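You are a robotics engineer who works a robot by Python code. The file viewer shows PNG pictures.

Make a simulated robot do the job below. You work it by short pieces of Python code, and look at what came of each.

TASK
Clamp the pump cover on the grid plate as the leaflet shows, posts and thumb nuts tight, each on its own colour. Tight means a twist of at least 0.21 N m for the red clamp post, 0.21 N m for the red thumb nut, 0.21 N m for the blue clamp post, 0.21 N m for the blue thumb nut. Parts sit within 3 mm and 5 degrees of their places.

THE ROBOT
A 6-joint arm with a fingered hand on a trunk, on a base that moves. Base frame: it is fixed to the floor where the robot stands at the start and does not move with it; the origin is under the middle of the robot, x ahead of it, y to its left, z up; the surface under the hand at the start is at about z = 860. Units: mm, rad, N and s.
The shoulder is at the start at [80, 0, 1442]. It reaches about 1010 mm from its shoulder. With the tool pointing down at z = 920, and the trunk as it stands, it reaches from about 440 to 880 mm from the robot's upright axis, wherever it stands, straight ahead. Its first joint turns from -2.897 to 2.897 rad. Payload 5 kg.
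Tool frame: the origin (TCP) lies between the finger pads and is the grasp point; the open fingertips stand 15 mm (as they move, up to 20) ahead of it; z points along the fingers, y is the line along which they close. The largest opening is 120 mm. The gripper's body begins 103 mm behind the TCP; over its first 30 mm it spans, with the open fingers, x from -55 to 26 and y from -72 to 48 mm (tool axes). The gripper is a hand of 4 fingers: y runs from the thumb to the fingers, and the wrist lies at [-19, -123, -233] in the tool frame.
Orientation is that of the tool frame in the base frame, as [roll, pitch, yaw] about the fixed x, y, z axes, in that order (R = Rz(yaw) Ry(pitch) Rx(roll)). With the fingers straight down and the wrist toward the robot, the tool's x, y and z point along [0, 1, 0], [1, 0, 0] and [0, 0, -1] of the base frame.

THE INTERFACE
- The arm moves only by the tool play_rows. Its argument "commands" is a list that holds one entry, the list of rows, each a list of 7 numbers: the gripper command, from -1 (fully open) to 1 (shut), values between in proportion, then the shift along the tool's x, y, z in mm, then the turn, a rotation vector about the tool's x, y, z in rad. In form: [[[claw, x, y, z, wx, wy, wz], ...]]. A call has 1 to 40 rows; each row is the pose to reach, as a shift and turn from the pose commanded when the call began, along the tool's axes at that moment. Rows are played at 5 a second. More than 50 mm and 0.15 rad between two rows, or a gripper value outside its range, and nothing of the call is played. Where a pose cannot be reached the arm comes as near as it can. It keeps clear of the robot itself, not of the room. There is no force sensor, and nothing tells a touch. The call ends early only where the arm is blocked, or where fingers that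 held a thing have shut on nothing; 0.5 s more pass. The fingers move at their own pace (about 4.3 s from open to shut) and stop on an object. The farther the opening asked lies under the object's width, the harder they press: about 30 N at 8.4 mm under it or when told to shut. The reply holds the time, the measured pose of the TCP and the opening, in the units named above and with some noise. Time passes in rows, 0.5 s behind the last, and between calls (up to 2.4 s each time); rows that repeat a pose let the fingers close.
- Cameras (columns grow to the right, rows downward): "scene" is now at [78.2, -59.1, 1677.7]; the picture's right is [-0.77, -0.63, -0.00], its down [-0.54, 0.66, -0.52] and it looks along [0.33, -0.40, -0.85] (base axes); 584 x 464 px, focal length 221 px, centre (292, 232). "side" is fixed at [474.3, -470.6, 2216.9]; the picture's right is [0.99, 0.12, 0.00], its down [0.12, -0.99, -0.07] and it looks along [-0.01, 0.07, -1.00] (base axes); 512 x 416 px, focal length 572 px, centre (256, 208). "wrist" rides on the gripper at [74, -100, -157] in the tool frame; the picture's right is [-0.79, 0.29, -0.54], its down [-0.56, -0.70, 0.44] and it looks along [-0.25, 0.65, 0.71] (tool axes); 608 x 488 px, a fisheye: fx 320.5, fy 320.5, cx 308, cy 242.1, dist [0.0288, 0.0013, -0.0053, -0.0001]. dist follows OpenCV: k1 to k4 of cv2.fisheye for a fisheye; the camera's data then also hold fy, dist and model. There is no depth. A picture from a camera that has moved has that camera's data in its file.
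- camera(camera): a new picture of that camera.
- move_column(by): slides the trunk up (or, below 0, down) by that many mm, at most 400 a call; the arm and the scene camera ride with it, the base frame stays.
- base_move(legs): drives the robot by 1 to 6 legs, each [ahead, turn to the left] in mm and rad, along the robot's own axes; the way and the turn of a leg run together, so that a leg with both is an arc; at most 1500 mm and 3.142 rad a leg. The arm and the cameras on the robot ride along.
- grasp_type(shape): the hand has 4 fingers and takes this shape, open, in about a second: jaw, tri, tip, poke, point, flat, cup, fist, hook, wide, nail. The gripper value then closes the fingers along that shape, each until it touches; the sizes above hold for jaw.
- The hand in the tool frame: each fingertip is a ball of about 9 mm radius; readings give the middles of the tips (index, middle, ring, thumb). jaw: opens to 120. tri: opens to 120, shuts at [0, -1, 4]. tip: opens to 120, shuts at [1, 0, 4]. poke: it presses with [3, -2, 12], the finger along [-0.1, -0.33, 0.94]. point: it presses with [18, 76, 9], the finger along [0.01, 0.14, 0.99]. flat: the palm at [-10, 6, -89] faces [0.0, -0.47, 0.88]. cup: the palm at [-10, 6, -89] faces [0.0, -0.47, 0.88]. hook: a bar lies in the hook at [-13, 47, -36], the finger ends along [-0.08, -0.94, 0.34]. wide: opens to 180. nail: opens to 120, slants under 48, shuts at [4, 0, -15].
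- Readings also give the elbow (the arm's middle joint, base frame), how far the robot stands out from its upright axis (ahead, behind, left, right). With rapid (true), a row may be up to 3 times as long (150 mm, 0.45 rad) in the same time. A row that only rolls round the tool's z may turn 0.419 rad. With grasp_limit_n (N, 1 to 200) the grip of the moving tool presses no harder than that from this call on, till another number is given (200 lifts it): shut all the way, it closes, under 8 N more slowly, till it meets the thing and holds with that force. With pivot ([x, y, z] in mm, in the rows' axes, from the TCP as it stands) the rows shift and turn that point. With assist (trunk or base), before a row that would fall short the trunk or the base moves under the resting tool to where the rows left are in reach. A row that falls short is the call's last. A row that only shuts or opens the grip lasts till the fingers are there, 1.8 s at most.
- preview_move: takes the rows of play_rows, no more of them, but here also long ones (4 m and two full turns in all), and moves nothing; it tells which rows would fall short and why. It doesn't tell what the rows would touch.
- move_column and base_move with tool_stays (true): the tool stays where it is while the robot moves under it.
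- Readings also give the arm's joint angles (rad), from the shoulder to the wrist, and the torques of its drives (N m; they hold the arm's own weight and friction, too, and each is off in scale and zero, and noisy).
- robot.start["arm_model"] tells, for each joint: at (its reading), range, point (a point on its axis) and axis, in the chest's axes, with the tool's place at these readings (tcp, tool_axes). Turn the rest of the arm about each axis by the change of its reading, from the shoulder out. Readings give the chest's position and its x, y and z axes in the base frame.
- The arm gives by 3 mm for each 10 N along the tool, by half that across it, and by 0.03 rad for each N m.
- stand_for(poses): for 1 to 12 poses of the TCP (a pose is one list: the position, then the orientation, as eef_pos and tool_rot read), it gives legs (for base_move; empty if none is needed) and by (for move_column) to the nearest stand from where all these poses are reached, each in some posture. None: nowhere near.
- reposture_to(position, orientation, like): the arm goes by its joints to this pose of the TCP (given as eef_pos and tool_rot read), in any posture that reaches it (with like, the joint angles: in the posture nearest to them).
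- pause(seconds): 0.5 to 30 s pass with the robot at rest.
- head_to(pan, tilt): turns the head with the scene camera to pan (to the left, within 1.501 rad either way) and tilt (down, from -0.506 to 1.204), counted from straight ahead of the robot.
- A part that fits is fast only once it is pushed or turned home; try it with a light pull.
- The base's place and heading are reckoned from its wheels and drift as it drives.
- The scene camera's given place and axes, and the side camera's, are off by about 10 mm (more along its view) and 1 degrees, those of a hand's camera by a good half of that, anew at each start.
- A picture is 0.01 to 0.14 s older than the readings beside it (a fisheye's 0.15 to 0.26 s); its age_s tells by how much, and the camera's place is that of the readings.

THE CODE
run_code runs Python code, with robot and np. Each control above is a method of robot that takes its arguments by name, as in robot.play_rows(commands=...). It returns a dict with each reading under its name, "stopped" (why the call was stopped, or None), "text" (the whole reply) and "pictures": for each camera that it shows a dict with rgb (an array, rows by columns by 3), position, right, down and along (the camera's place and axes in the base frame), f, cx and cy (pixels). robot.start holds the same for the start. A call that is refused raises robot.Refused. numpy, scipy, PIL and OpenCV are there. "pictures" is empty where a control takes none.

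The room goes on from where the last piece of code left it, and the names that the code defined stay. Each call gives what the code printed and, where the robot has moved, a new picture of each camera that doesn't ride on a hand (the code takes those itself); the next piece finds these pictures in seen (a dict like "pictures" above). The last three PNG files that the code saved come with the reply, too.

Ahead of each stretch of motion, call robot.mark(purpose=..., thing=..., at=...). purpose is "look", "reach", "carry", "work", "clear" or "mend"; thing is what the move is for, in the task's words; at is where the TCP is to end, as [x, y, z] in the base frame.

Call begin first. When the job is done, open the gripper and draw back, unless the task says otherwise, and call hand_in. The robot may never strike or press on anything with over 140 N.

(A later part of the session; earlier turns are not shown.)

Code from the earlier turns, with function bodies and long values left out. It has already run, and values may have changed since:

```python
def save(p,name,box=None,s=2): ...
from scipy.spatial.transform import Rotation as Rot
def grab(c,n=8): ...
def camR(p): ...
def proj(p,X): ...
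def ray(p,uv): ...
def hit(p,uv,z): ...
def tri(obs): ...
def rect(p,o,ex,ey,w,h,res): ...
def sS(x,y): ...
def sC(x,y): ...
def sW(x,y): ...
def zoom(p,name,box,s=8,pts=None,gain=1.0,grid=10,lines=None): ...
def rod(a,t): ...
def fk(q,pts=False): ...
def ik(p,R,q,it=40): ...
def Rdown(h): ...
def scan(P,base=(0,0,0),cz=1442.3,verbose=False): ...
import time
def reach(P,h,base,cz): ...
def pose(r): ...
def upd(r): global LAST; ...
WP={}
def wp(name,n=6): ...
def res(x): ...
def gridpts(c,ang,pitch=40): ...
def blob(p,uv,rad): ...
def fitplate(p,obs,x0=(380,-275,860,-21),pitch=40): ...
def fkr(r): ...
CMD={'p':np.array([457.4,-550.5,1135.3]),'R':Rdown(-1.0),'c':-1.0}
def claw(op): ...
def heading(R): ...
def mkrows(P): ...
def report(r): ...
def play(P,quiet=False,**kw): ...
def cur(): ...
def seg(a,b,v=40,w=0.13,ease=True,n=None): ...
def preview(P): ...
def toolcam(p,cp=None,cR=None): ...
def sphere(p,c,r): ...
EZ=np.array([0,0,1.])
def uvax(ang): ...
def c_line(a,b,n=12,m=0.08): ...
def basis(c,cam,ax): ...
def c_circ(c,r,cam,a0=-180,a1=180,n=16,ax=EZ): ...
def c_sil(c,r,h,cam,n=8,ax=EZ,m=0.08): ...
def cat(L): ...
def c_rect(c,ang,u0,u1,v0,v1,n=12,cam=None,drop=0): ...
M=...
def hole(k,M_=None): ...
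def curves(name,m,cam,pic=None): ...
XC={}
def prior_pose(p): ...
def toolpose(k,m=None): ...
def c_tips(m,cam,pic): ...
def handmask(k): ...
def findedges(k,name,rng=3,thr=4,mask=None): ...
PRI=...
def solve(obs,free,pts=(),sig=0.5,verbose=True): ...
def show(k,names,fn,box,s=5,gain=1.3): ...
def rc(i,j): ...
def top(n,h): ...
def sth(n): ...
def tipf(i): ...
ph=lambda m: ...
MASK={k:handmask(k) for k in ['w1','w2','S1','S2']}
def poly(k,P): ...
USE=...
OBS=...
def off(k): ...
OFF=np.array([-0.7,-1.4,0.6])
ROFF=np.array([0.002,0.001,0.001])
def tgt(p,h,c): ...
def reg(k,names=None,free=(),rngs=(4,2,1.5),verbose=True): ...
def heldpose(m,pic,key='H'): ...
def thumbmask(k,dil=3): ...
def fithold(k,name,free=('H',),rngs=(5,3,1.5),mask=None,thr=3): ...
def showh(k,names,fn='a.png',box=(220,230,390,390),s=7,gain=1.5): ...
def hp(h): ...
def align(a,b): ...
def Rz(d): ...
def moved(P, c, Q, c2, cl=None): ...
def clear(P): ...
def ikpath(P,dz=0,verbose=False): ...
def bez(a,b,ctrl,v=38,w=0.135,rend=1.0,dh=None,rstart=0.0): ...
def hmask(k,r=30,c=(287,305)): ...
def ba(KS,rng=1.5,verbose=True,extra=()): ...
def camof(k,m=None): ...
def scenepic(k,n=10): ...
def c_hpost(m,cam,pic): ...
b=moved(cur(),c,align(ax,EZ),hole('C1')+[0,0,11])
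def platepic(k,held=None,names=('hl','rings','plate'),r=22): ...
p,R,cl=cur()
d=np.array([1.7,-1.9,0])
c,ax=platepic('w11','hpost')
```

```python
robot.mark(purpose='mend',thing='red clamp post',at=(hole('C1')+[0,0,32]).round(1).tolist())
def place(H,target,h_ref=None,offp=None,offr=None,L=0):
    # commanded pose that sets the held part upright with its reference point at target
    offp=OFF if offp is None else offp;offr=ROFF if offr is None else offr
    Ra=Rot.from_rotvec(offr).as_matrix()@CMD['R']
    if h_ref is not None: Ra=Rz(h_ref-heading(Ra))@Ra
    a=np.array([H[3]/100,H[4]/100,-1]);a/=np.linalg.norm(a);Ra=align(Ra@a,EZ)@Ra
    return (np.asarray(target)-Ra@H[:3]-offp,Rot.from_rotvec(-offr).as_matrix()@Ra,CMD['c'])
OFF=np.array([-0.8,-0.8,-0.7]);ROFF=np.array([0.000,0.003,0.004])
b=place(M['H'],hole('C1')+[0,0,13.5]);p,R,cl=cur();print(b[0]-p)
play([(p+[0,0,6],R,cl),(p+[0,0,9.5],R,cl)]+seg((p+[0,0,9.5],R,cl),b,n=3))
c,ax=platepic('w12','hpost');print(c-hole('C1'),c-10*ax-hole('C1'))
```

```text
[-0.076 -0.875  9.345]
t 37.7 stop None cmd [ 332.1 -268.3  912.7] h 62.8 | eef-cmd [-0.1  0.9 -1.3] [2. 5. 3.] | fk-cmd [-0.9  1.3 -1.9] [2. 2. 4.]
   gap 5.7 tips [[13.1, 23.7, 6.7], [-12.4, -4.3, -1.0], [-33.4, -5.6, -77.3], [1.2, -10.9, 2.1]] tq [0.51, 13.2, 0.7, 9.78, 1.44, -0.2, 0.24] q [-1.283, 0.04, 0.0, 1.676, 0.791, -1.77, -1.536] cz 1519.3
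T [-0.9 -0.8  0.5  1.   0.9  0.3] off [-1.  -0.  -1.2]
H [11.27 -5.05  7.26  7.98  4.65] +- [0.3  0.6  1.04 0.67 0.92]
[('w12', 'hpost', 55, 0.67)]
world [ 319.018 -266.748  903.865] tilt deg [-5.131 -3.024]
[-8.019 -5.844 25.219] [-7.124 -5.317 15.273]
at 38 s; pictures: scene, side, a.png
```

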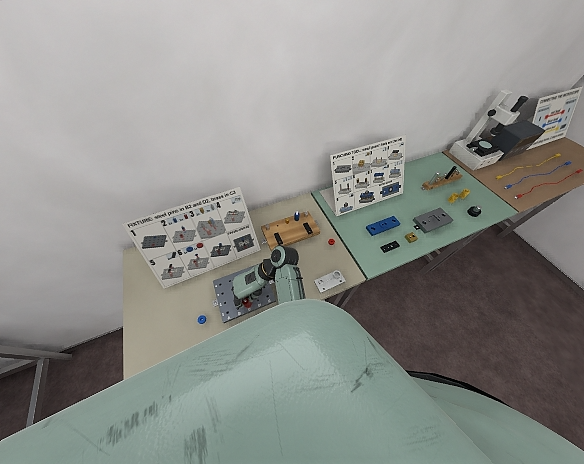

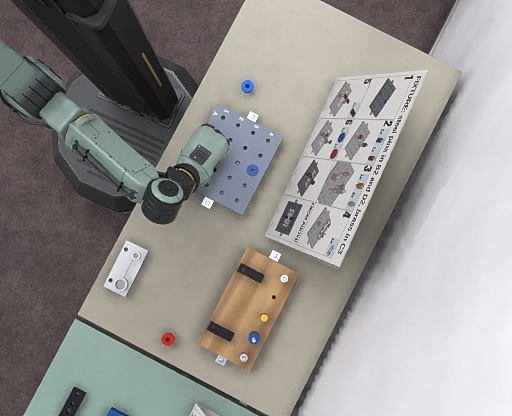

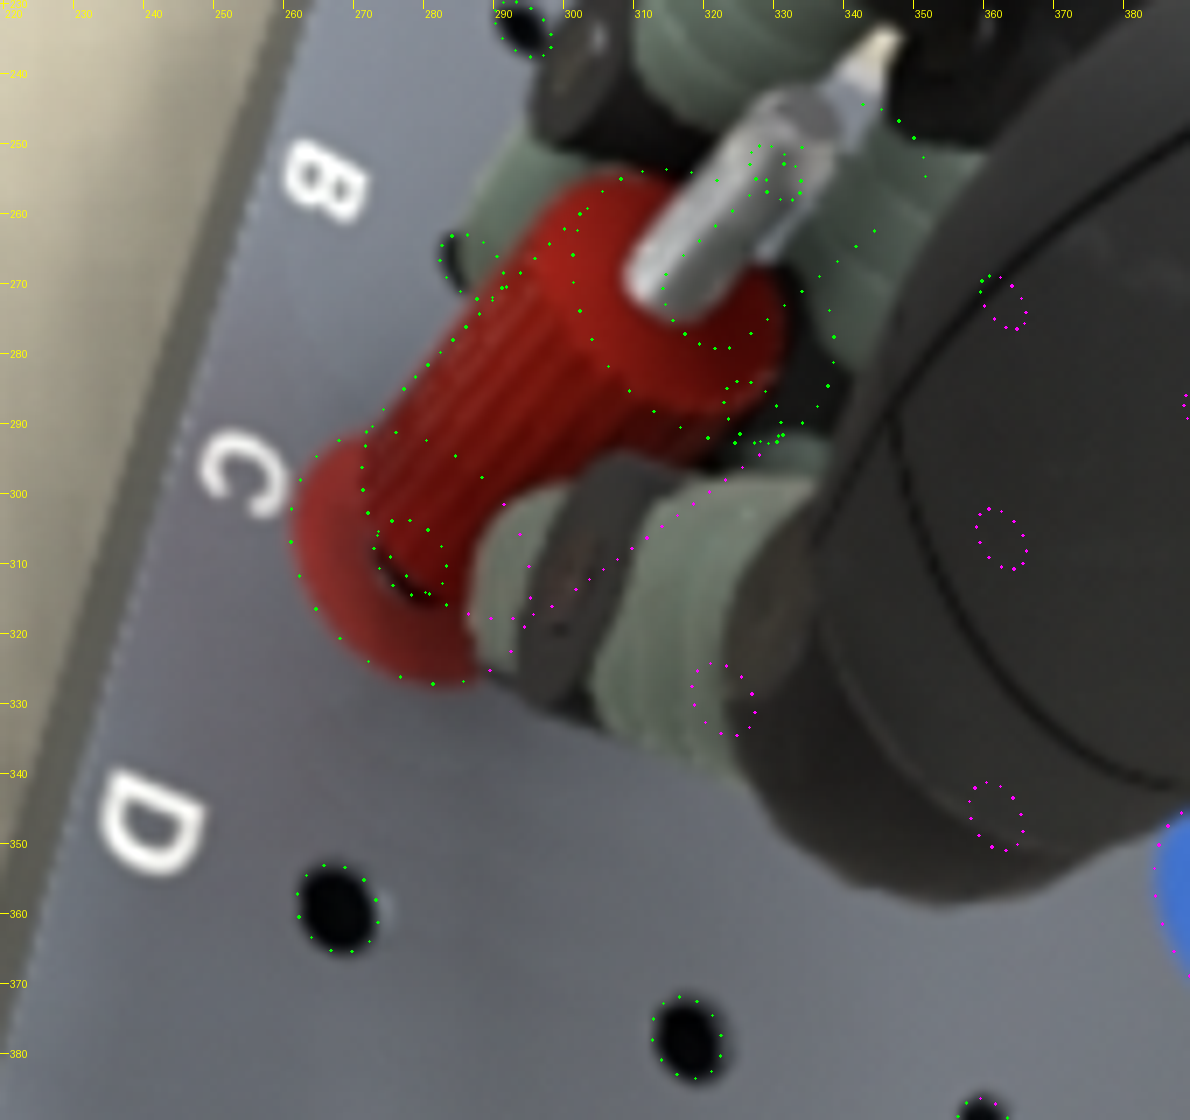

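```python
def score(k,name,mk):
    o=findedges(k,name,1.5,mask=mk,thr=3);q=camof(k);X=curves(name,M,q['position'],q)[0][o['idx']]
    r=((proj(q,X)-o['e'])*o['n']).sum(1);return float(np.exp(-r*r/0.5).sum())
def multifit(k,name,H0,zs=1.5,n=14,sp=(1.5,1.5,0.3,7,7),mask=None,seed=0):
    mk=thumbmask(k) if mask is None else mask;rs=np.random.RandomState(seed);out=[]
    PRI['H']=(np.array(H0,float),np.array([10,10,zs,30,30.]))
    for i in range(n):
        M['H']=np.array(H0,float)+(rs.randn(5)*sp if i else 0)
        for rng in (6,3,2,1.5): solve([findedges(k,name,rng,mask=mk,thr=3)],['H'],verbose=False,sig=max(.5,rng/4))
        out.append((score(k,name,mk),M['H'].copy()))
    del PRI['H'];out.sort(key=lambda x:-x[0])
    for s,h in out[:3]: print(round(s,1),h.round(1))
    good=[h for s,h in out if s>0.96*out[0][0]];M['H']=np.mean(good,0);WP[k]['H']=M['H'].copy();MASK[k+'h']=mk
    c,ax=heldpose(M,camof(k));print('H',M['H'].round(1),'world',c.round(1),'tilt deg',np.degrees(ax[:2]).round(1));return c,ax
c,ax=multifit('w12','hpost',[6.5,2,21,14,14]);print(c-hole('C1'),c-10*ax-hole('C1'))
showh('w12',['hpost','rings'])
```

```text
62.6 [ 7.1  1.6 19.9 14.4 11.8]
62.3 [ 7.1  1.6 19.9 14.4 11.8]
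62.2 [ 7.1  1.6 20.  14.4 11.9]
H [ 7.1  1.6 19.9 14.4 11.8] world [ 326.2 -261.1  892.1] tilt deg [-6.5  2.2]
[-0.83  -0.233 13.504] [ 0.3   -0.62   3.575]
at 38 s; pictures: a.png
```

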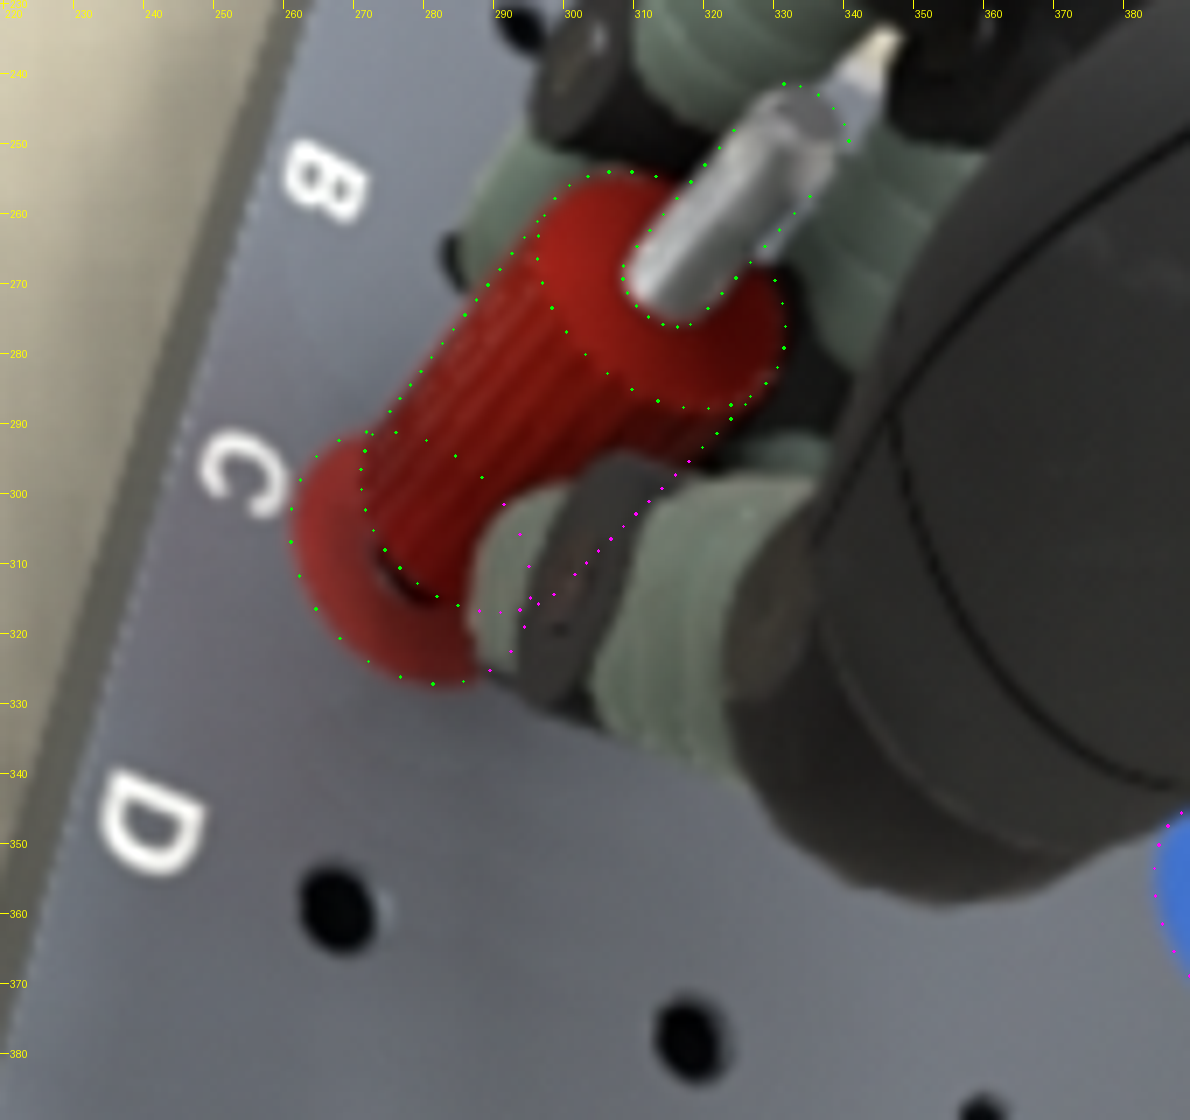

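```python
robot.mark(purpose='carry',thing='red clamp post',at=(hole('C1')+[0,0,26]).round(1).tolist())
tip=c-10*ax;rv=Rot.from_matrix(align(ax,EZ)).as_rotvec();a=cur()
P=[moved(a,tip,Rot.from_rotvec(rv*s).as_matrix(),tip+[-0.2,0.4,-z]) for s,z in [(0.15,1.5),(0.35,3.2),(0.6,4.5),(0.85,5.5),(1,6.5),(1,7)]]
play(P)
platepic('w13');c,ax=multifit('w13','hpost',[7,1.6,20,11,13],n=8);print(c-hole('C1'),c-10*ax-hole('C1'))
showh('w13',['hpost','rings'])
```

```text
t 39.1 stop None cmd [ 335.3 -269.1  904.7] h 61.9 | eef-cmd [-2.1 -0.7  2. ] [-5.  2.  4.] | fk-cmd [-3.5  0.4  2. ] [-3.  1.  3.]
   gap 4.9 tips [[11.6, 22.8, 5.9], [-12.8, -7.1, -2.1], [-33.4, -5.6, -77.3], [0.8, -12.4, 2.4]] tq [-0.88, 13.06, 0.56, 8.7, 2.08, 0.51, 0.28] q [-1.3, 0.105, 0.0, 1.58, 0.771, -1.819, -1.468] cz 1520.1
T [-0.5 -0.1  0.6  1.6 -0.3 -2. ] off [-3.  -0.5  2.6]
57.6 [ 6.1  1.6 21.7 13.  12.6]
57.6 [ 6.3  1.1 20.6 13.7 11.2]
57.2 [ 6.3  1.2 20.8 13.6 11.2]
H [ 6.2  1.2 21.  13.5 11.6] world [ 325.9 -262.2  887.6] tilt deg [ 0.2 -0. ]
[-1.152 -1.342  8.98 ] [-1.188 -1.339 -1.02 ]
at 39 s; pictures: scene, side, a.png
```

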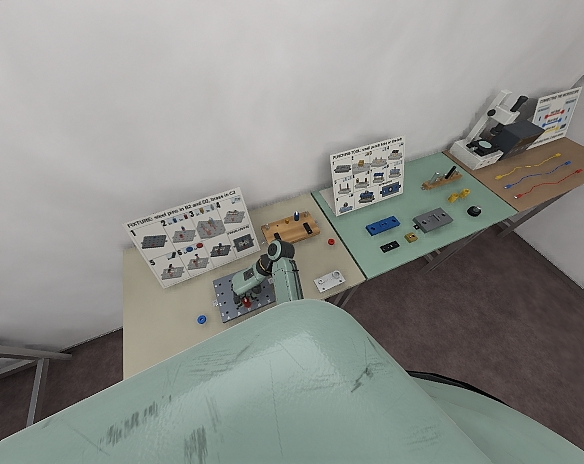

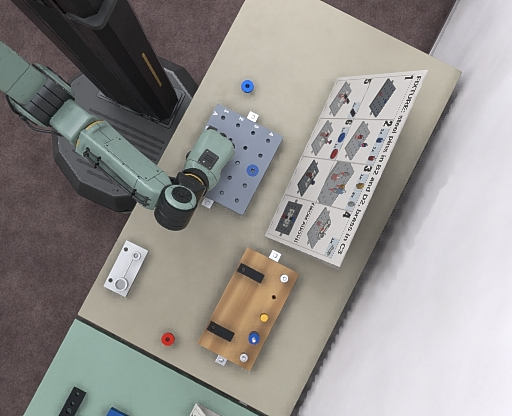

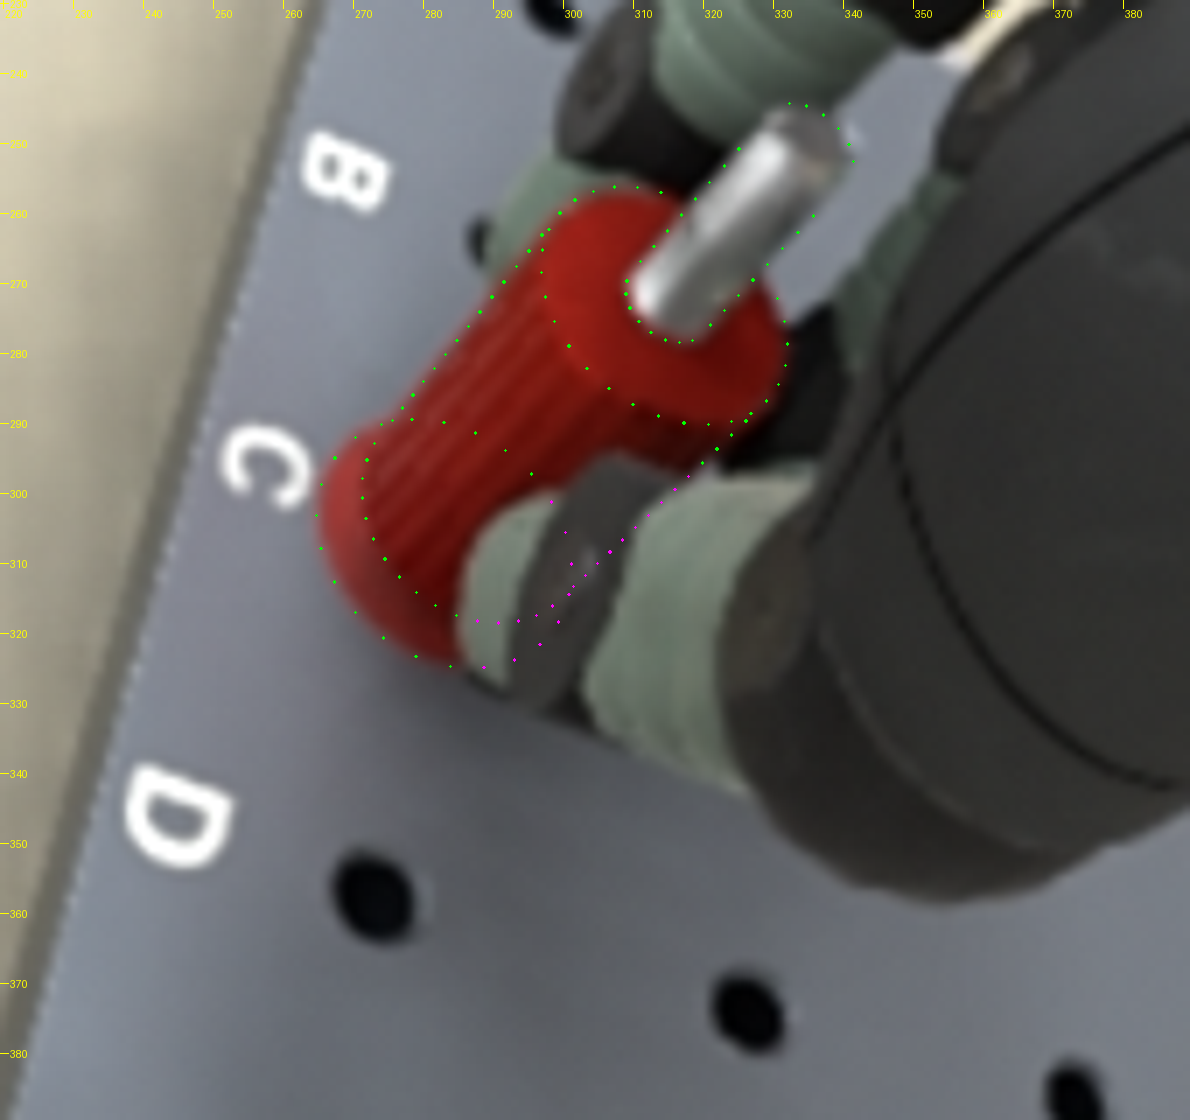

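```python
robot.mark(purpose='work',thing='red clamp post',at=(hole('C1')+[0,0,25]).round(1).tolist())
p,R,cl=cur();a=(p+[-2.2,0.3,0],R,cl);cc=hole('C1')-OFF
P=[a]+[moved(a,cc,Rz(-d),cc-[0,0,z]) for d,z in [(3,.3),(8,.6),(14,.9),(20,1.2),(24,1.3)]]
play(P)
platepic('w14');c,ax=multifit('w14','hpost',[6,1.6,21.5,13,12],n=6);print(c-hole('C1'),c-10*ax-hole('C1'))
showh('w14',['hpost','rings'])
```

```text
t 40.6 stop None cmd [ 329.1 -270.2  903.4] h 37.9 | eef-cmd [-0.2 -0.8  2.9] [ 6. -5.  5.] | fk-cmd [0.1 0.4 1. ] [ 4. -6.  5.]
   gap 5.5 tips [[12.6, 23.2, 6.9], [-13.0, -8.0, -1.6], [-33.4, -5.6, -77.3], [1.6, -11.9, 2.2]] tq [0.27, 8.78, 0.66, 8.55, 1.14, 0.07, 0.22] q [-1.246, -0.058, 0.0, 1.759, 0.771, -1.576, -1.196] cz 1518.6
T [ 1.2 -0.1  0.  -1.3 -0.3  4.6] off [ 1.2 -1.   2.4]
59.1 [ 6.   1.9 20.9 14.  12. ]
58.9 [ 6.   2.  21.2 13.8 12.2]
58.8 [ 5.9  2.  21.2 13.9 12.2]
H [ 6.   2.  21.1 13.9 12.2] world [ 328.3 -261.5  886.1] tilt deg [-0.1 -0. ]
[ 1.255 -0.577  7.461] [ 1.28  -0.569 -2.539]
at 41 s; pictures: scene, side, a.png
```

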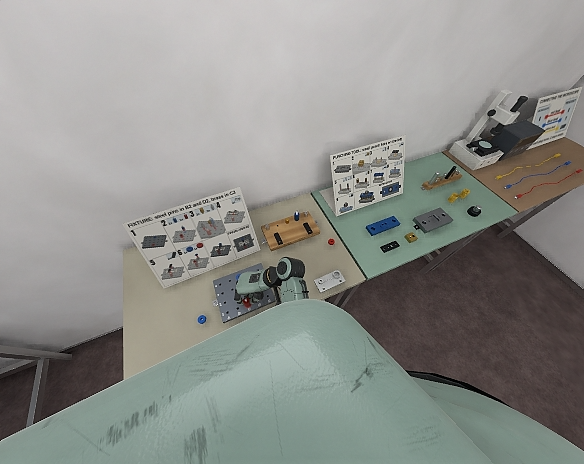

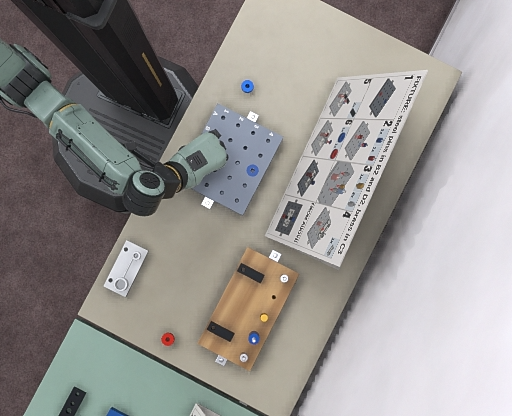

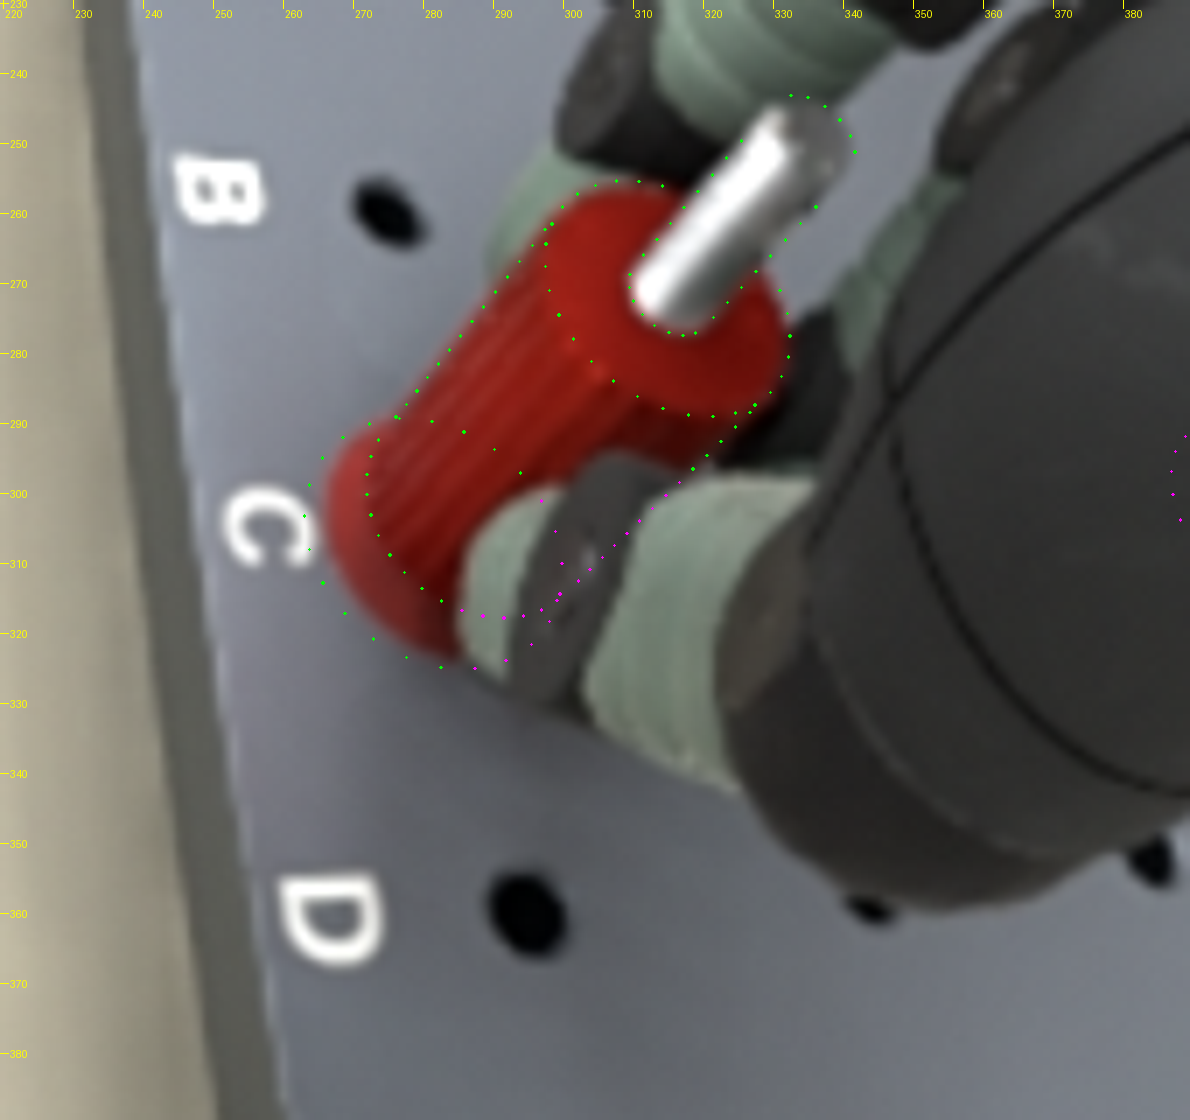

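```python
def regm(k,names=('hl','rings','plate'),n=8):
    names=list(names);USE[k]=names;rs=np.random.RandomState(1);out=[]
    # coarse search over shifts
    cand=[]
    for dx in np.arange(-4,4.1,1):
        for dy in np.arange(-4,4.1,1):
            M['T'+k]=np.array([dx,dy,0,0,0,0.]);cand.append((sum(score(k,nm,MASK[k]) for nm in names)-0.1*(dx*dx+dy*dy),dx,dy))
    cand.sort(reverse=True)
    for s,dx,dy in cand[:3]:
        M['T'+k]=np.array([dx,dy,0,0,0,0.])
        for rng in (2.5,1.5,1.5): solve([findedges(k,nm,rng) for nm in names],['T'+k],verbose=False)
        out.append((sum(score(k,nm,MASK[k]) for nm in names),M['T'+k].copy()))
    out.sort(key=lambda x:-x[0]);M['T'+k]=out[0][1];OBS[k]=[findedges(k,nm,1.5) for nm in names]
    print(k,'T',M['T'+k].round(1),'score',round(out[0][0]),'of',sum(len(o['idx']) for o in OBS[k]),'off',off(k)[0].round(1),(off(k)[1]*1000).round(0))
def platepic(k,names=('hl','rings','plate'),r=22):
    wp(k);hmask(k,r);regm(k,names)
t0=time.time();regm('w14');print(time.time()-t0,heldpose(M,camof('w14'))[0]-hole('C1'))
def turn(a,cc,deg,dz=0,step=8.2,cl=None):
    n=int(np.ceil(abs(deg)/step))+1;w=np.ones(n);w[0]=w[-1]=0.5;s=np.cumsum(w)/w.sum()
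    return [moved(a,cc,Rz(deg*x),cc+[0,0,dz*x],cl) for x in s]
P=turn(cur(),cc,-136,-0.5);print(ikpath(P),clear(P))
play(P)
platepic('w15');c,ax=multifit('w15','hpost',[6,1.6,21.5,13,12],n=6);print(c-hole('C1'))
showh('w15',['hpost','rings']);show('w15',USE['w15'],'b.png',(0,0,608,488),2)
```

```text
w14 T [ 1.  -0.3  0.1 -1.  -0.   2.6] score 45 of 83 off [ 1.  -1.1  2.5] [ 4. -5.  8.]
1.215331792831421 [ 1.113 -0.735  7.546]
[0.48, 0.58, 0.67, 0.63, 0.59, 0.56, 0.54, 0.52, 0.51, 0.52, 0.53, 0.55, 0.58, 0.55, 0.43, 0.32, 0.21, 0.16] 169.6
t 44.7 stop None cmd [ 319.9 -253.8  902.9] h -98.1 | eef-cmd [1.9 1.4 1.9] [-8. -8.  4.] | fk-cmd [1.8 0.7 2.1] [-8. -7.  5.]
   gap 6.4 tips [[9.6, 24.4, 6.0], [-12.8, -9.4, -3.9], [-33.4, -5.6, -77.3], [2.8, -12.1, 1.7]] tq [3.12, 5.98, 0.49, 7.06, -0.8, -1.03, 0.12] q [-2.154, -0.075, 0.0, 1.775, -0.784, -1.843, 1.869] cz 1519.6
w15 T [-2.4 -0.6  0.8  1.3  0.2  2.5] score 211 of 289 off [-0.2 -0.1  3.4] [-6. -8.  7.]
62.1 [ 6.1  2.1 20.5 15.3 11.6]
61.6 [ 6.1  2.1 20.4 15.3 11.5]
61.6 [ 6.1  2.  20.3 15.4 11.4]
H [ 6.1  2.  20.4 15.3 11.5] world [ 328.1 -259.3  887.4] tilt deg [0.4 0.4]
[1.056 1.576 8.733]
at 45 s; pictures: scene, side, a.png, b.png
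```

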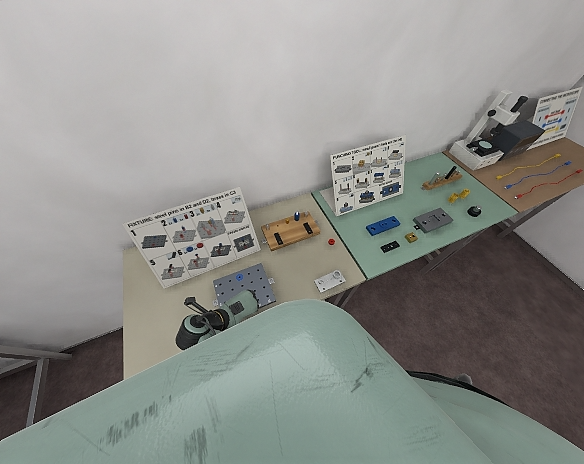

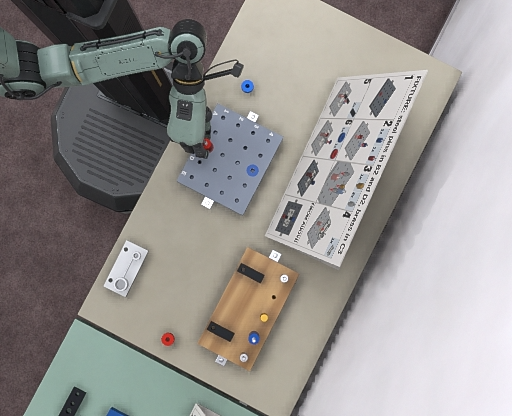

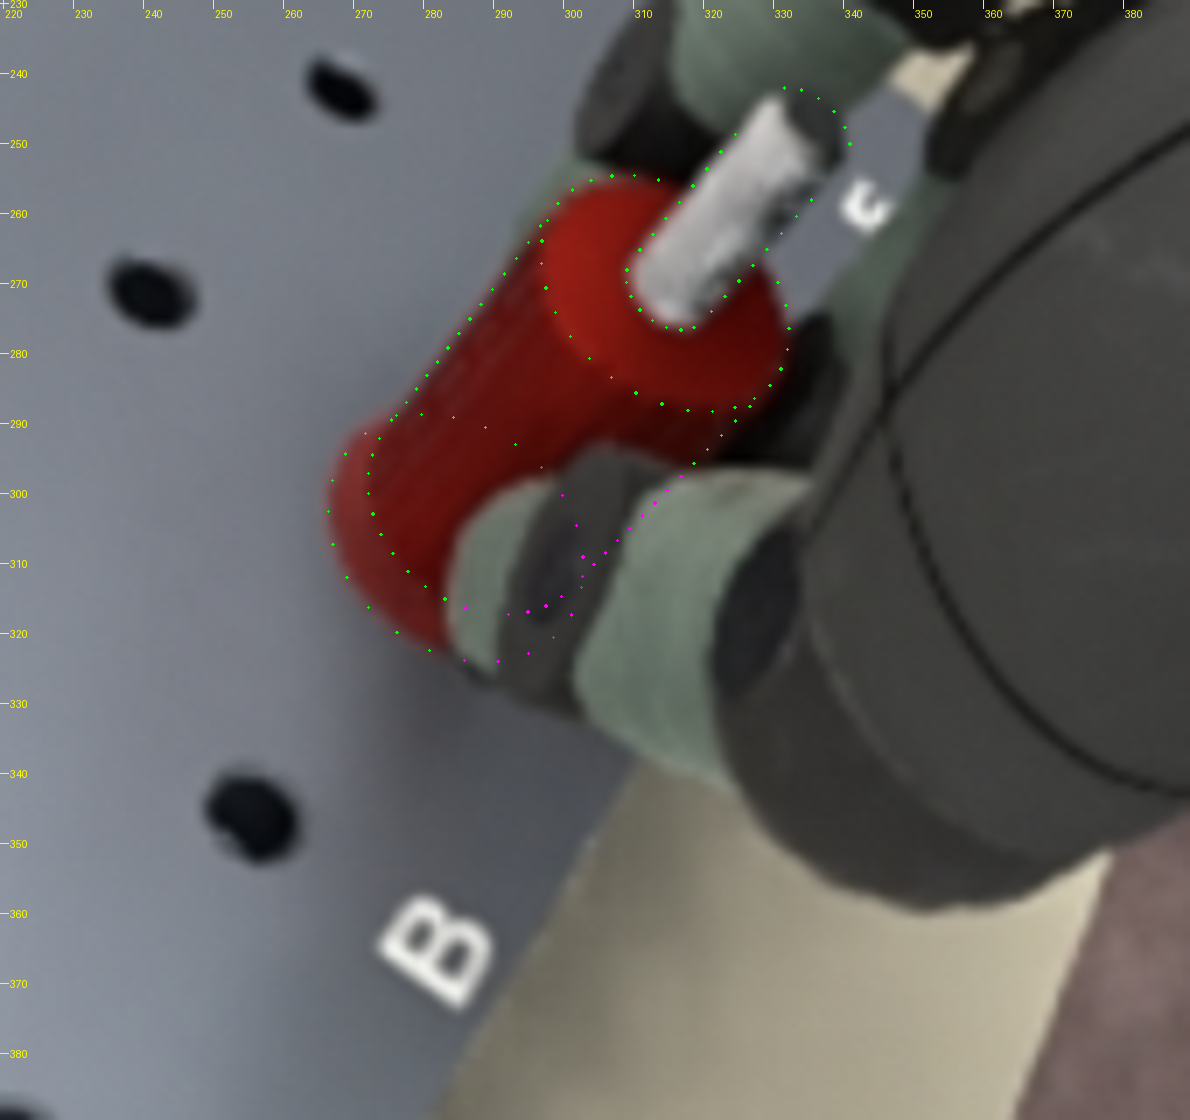

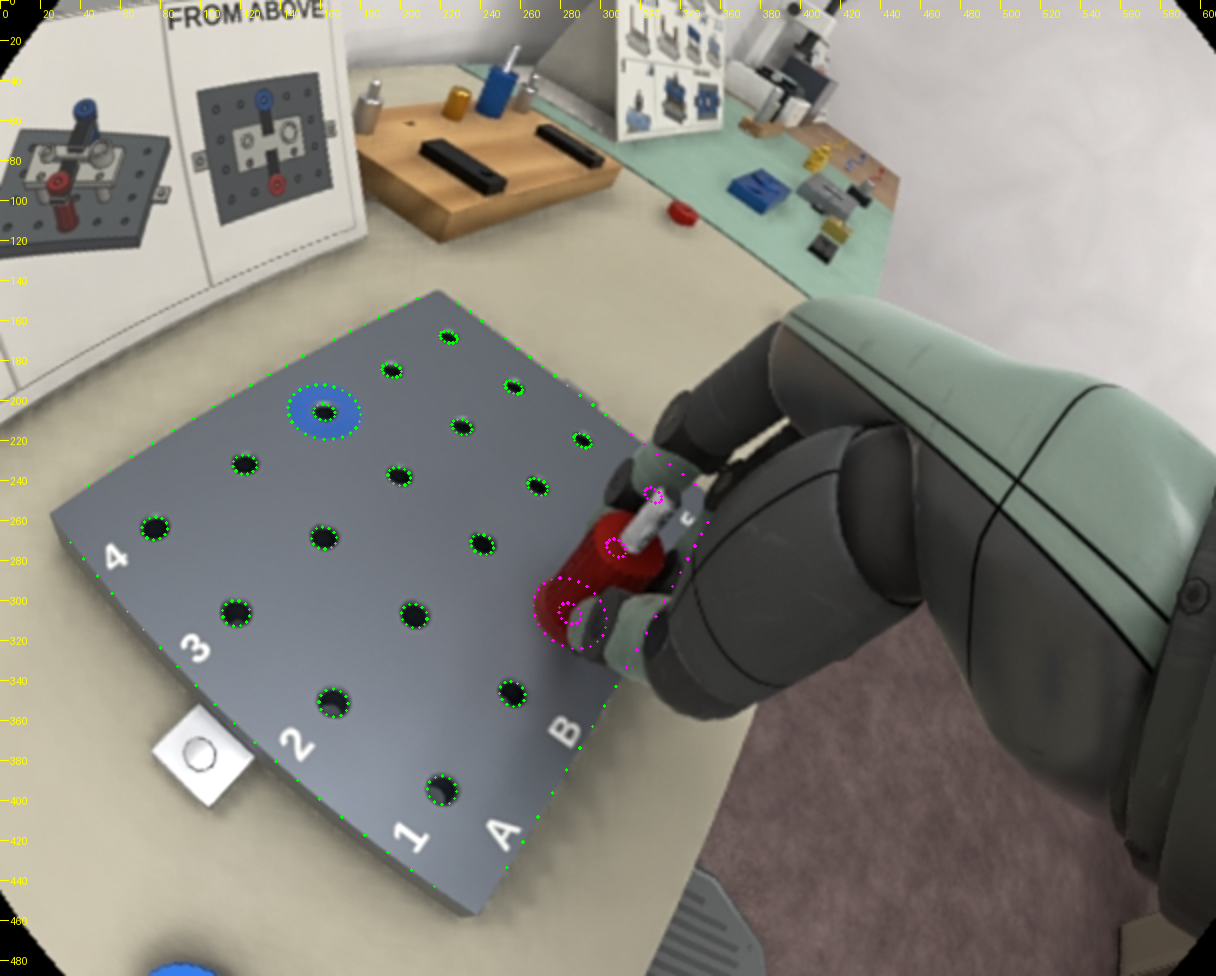

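```python
M['tz']=np.array([862.])
def c_plate2(m,cam,pic):
    c=m['plate'][:3];u,v=uvax(m['plate'][3]);u0,u1,v0,v1=m['pdim'][:4];P=[c+u*a+v*b for a,b in [(u0,v0),(u1,v0),(u1,v1),(u0,v1)]];N=[-v,u,v,-u];out=[]
    for i in range(4):
        dz=(m['tz'][0]-c[2])*EZ*((cam-P[i])@N[i]>0)
        out.append(c_line(P[i]+dz,P[(i+1)%4]+dz,20))
    return cat(out)
XC['pl2']=c_plate2
for k in ['w13','w14','w15']: regm(k,['hl','rings'])
USE['w15']=['hl','rings','pl2','rack','st1','st2','br','bp','s1','rn'];M['rn']=np.array([295.5,-718.5,873])
poly('w15',[(150,0),(178,0),(184,120),(150,120)])
KS=['w1','w2','w3','w5','w7','w8','w13','w15']
ba(KS,2.5,False,['tz']);ba(KS,extra=['tz'])
show('w15',USE['w15'],'b.png',(0,0,400,488),3)
def c_ppost(m,cam,pic):
    c=hole(PH,m)+m['pz'][0]*EZ;r,h,r2,h2=m['hpd'];ax=EZ
    return cat([c_circ(c,r,cam,-85,85,6,ax),c_sil(c,r,h,cam,14,ax),c_circ(c+h*ax,r,cam,-150,150,26,ax),c_circ(c+h*ax,r2,cam,-80,80,8,ax),c_sil(c+h*ax,r2,h2*.85,cam,8,ax),c_circ(c+(h+h2)*ax,r2,cam,110,250,6,ax)])
XC['ppost']=c_ppost;PH='C1'
def postz(k):
    mk=thumbmask(k);MASK[k+'h']=mk;sc=[]
    for z in np.arange(-2,12,0.5): M['pz']=np.array([z]);sc.append((score(k,'ppost',mk),z))
    M['pz']=np.array([max(sc)[1]]);solve([findedges(k,'ppost',1.5,mask=mk,thr=3)]+OBS[k],['pz','T'+k],verbose=False);print(k,'post gap',M['pz'].round(2),'score',round(score(k,'ppost',mk)));return M['pz'][0]
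regm('w14',['hl','rings'])
for k in ['w13','w14','w15']: postz(k);print(off(k))
showh('w15',['ppost','rings'])
```

```text
w13 T [-0.6 -0.   0.7  0.2  0.7 -0.9] score 80 of 109 off [-3.2 -0.5  2.7] [-4.  2.  3.]
w14 T [ 0.7 -0.3  0.3 -1.5 -0.3  1.6] score 29 of 50 off [ 0.7 -1.1  2.7] [ 4. -5.  7.]
w15 T [-2.4 -0.8  0.6  2.5  0.8  2.3] score 156 of 228 off [-0.2 -0.3  3.1] [-4. -7.  7.]
he [-0.87 -6.61 -3.48  2.97  1.58  2.05] +- [0.39 0.47 0.73 1.15 1.06 1.7 ]
side [  1.4  -10.67   1.36   1.94   2.14   5.61] +- [5.87 5.07 9.31 3.74 4.41 1.62]
plate [ 384.69 -281.44  878.08  -20.13] +- [0.45 0.39 0.78 0.09]
pdim [-104.63  104.87  -87.87   87.9     4.15   14.27] +- [0.29 0.14 0.13 0.14 0.02 0.07]
rack [ 472.47 -622.74  883.82  -20.18] +- [0.48 0.51 0.79 0.1 ]
rdim [125.15  67.89] +- [0.24 0.13]
rp [ 527.91 -589.64] +- [0.48 0.49]
bp [ 493.2  -684.13] +- [0.55 0.64]
br [ 510.53 -636.84] +- [0.53 0.57]
s1 [ 545.3  -542.84] +- [0.47 0.46]
s2 [ 475.82 -731.28] +- [0.62 0.71]
st1 [ 467.59 -540.94  -20.07] +- [0.42 0.42 0.17]
st2 [ 415.71 -682.39  -20.11] +- [0.53 0.57 0.26]
std [30.9  10.85  9.29 19.    5.  ] +- [ 0.07  0.05  0.16 20.   20.  ]
postd [12.1  40.12  3.36 24.35] +- [0.07 0.26 0.1  0.4 ]
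pind [ 8.78 23.5   3.8  10.  ] +- [ 0.05  0.23 20.   20.  ]
cov [ 175.47 -568.35  872.05  -18.65] +- [ 2.41  0.9  10.66  0.32]
covd [59.92 28.91  4.62 20.04] +- [0.53 0.33 0.27 0.47]
bn [ 402.91 -101.43  874.42] +- [0.71 0.65 0.91]
rn [ 295.64 -718.18  874.18] +- [0.68 0.76 0.9 ]
nutd [14.45  4.4   9.75] +- [0.16 0.22 0.39]
tipr [8.9] +- [0.22]
tipo [-0.26 -0.27 -0.09] +- [0.33 0.37 0.39]
hz [1.] +- [0.12]
tz [857.65] +- [1.92]
pitch [40.04] +- [0.04]
wf [-3.05] +- [1.29]
sf [0.34] +- [6.9]
Tw1 [ 0.39  0.33 -0.46  0.56  0.13 -0.17] +- [0.49 0.42 0.45 1.35 1.59 0.92]
Tw2 [ 1.13  0.77 -0.9   0.23 -0.84  1.49] +- [0.39 0.37 0.38 1.36 1.57 1.02]
Tw3 [-0.62  0.24  0.85  1.11 -0.18  0.46] +- [0.37 0.36 0.34 1.24 1.48 1.04]
Tw5 [-0.58  0.15 -0.44  0.08 -0.72  0.8 ] +- [0.37 0.36 0.36 1.32 1.62 1.08]
Tw7 [-0.36 -0.21  0.12 -1.18 -0.15  0.53] +- [0.39 0.35 0.35 1.34 1.6  1.11]
Tw8 [ 0.77 -1.26  0.01 -2.14 -1.66 -4.33] +- [0.49 0.52 0.39 1.43 1.58 1.09]
Tw13 [ 0.05 -0.24  0.31  0.8  -0.18 -1.84] +- [0.49 0.52 0.41 1.54 1.66 1.2 ]
Tw15 [-0.79  0.24  0.51  0.93 -1.31  1.62] +- [0.61 0.57 0.4  1.29 1.33 0.93]
[('w1', 'hl', 117, 0.27), ('w1', 'rings', 24, 0.07), ('w1', 'plate', 42, 0.08), ('w1', 'rack', 71, 0.12), ('w1', 'rp', 58, 0.17), ('w1', 'br', 36, 0.21), ('w1', 's1', 20, 0.19), ('w1', 'st1', 32, 0.11), ('w1', 'st2', 12, 0.1), ('w1', 'tips', 26, 0.34), ('w2', 'rack', 73, 0.13), ('w2', 'rp', 52, 0.19), ('w2', 's1', 20, 0.12), ('w2', 's2', 17, 0.21), ('w2', 'st1', 32, 0.05), ('w2', 'st2', 28, 0.1), ('w2', 'plate', 2, 0.14), ('w2', 'tips', 28, 0.28), ('w3', 'rack', 66, 0.13), ('w3', 'rp', 15, 0.17), ('w3', 's1', 20, 0.28), ('w3', 'st1', 32, 0.09), ('w3', 'st2', 23, 0.12), ('w3', 'bp', 24, 0.3), ('w5', 'rack', 68, 0.14), ('w5', 's1', 20, 0.1), ('w5', 'st1', 32, 0.09), ('w5', 'st2',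 24, 0.12), ('w7', 'rack', 64, 0.1), ('w7', 's1', 20, 0.28), ('w7', 'st1', 32, 0.12), ('w7', 'st2', 24, 0.09), ('w8', 'hl', 109, 0.27), ('w8', 'rings', 12, 0.26), ('w8', 'plate', 53, 0.14), ('w8', 'bn', 34, 0.23), ('w13', 'hl', 100, 0.22), ('w13', 'rings', 9, 0.16), ('w15', 'hl', 204, 0.33), ('w15', 'rings', 24, 0.26), ('w15', 'pl2', 60, 0.12), ('w15', 'rack', 75, 0.32), ('w15', 'st1', 32, 0.17), ('w15', 'st2', 32, 0.25), ('w15', 'br', 36, 0.2), ('w15', 'bp', 58, 0.18), ('w15', 's1', 14, 0.47), ('w15', 'rn', 34, 0.29), ('S2', 'hl', 240, 0.26), ('S2', 'rings', 48, 0.1), ('S2', 'plate', 80, 0.15), ('S2', 'rack', 61, 0.11), ('S2', 'bp', 56, 0.09), ('S2', 's1', 20, 0.11), ('S2', 's2', 20, 0.05), ('S2', 'st1', 9, 0.08), ('S2', 'st2', 32, 0.07), ('S2', 'cov', 68, 0.03), ('S2', 'bn', 34, 0.13), ('S2', 'rn', 34, 0.14)]
w14 T [ 0.9 -0.4  0.2 -0.8 -0.   1.1] score 30 of 48 off [ 1.  -1.2  2.5] [ 5. -5.  6.]
w13 post gap [7.24] score 52
(array([-2.527, -0.607,  2.209]), array([-0.004,  0.   ,  0.002]))
w14 post gap [7.8] score 38
(array([ 0.553, -0.759,  2.892]), array([ 0.003, -0.005,  0.007]))
w15 post gap [6.4] score 49
(array([1.245, 0.834, 3.039]), array([-0.006, -0.01 ,  0.006]))
at 45 s; pictures: b.png, a.png
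```

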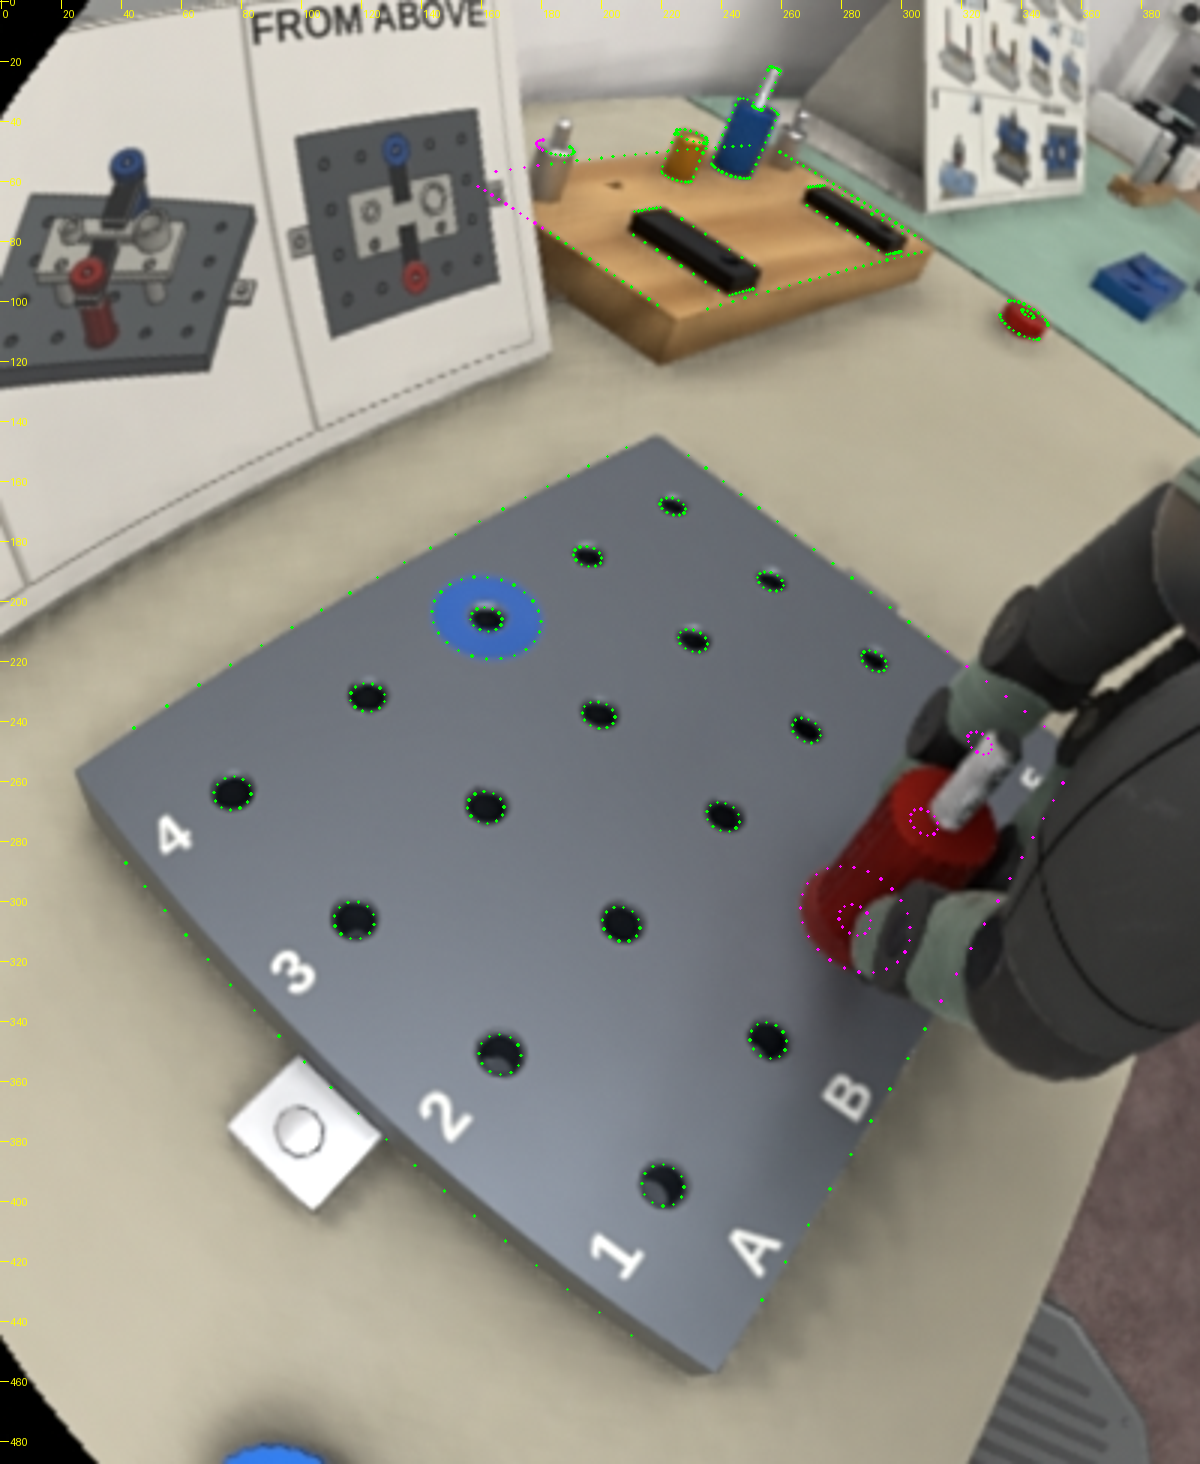

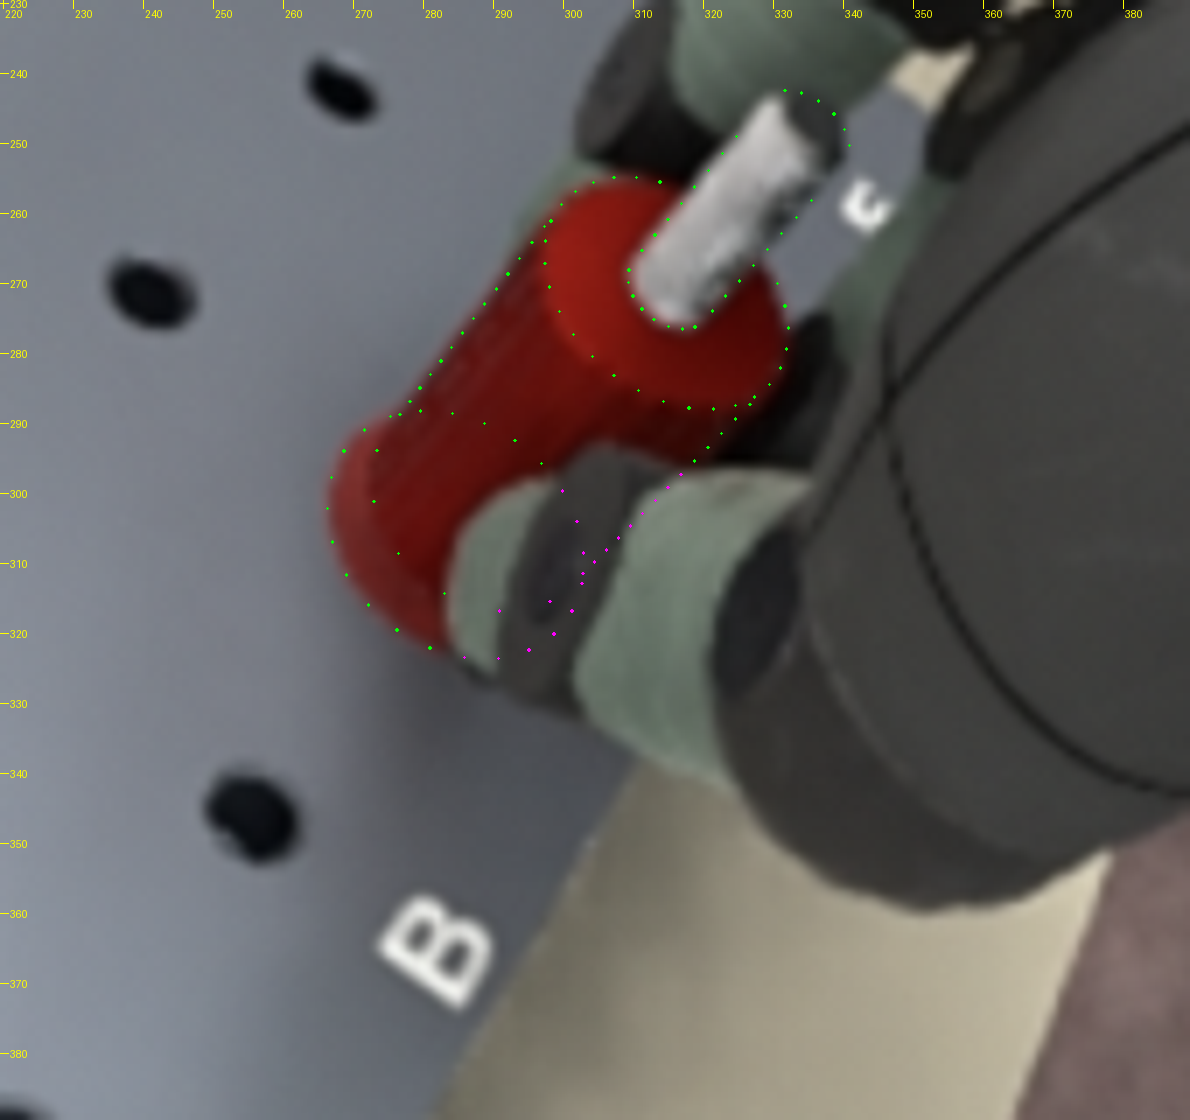

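```python
p,R,cl=cur()
play([(p+[0.7,0.5,3],R,cl),(p+[0.7,0.5,5.8],R,cl)])
platepic('w16',['hl','rings']);postz('w16');print(off('w16'));showh('w16',['ppost','rings'])
```

```text
t 45.3 stop None cmd [ 320.6 -253.3  908.7] h -98.1 | eef-cmd [ 0.2  0.8 -1.6] [-2. -2.  1.] | fk-cmd [ 0.4  0.6 -1.2] [-5. -1.  4.]
   gap 6.2 tips [[9.6, 24.4, 6.0], [-12.8, -9.4, -3.9], [-33.4, -5.6, -77.3], [2.8, -12.1, 1.7]] tq [1.37, 9.01, 0.51, 10.47, -2.04, -1.49, 0.18] q [-2.152, -0.073, 0.0, 1.78, -0.782, -1.85, 1.861] cz 1520.6
w16 T [ 0.3 -0.6 -0.3  1.1  0.4  0.9] score 163 of 226 off [ 0.9 -0.  -2.2] [-2. -2.  4.]
w16 post gap [6.9] score 51
(array([ 0.657,  0.202, -2.065]), array([-0.001, -0.005,  0.004]))
at 45 s; pictures: scene, side, a.png
```

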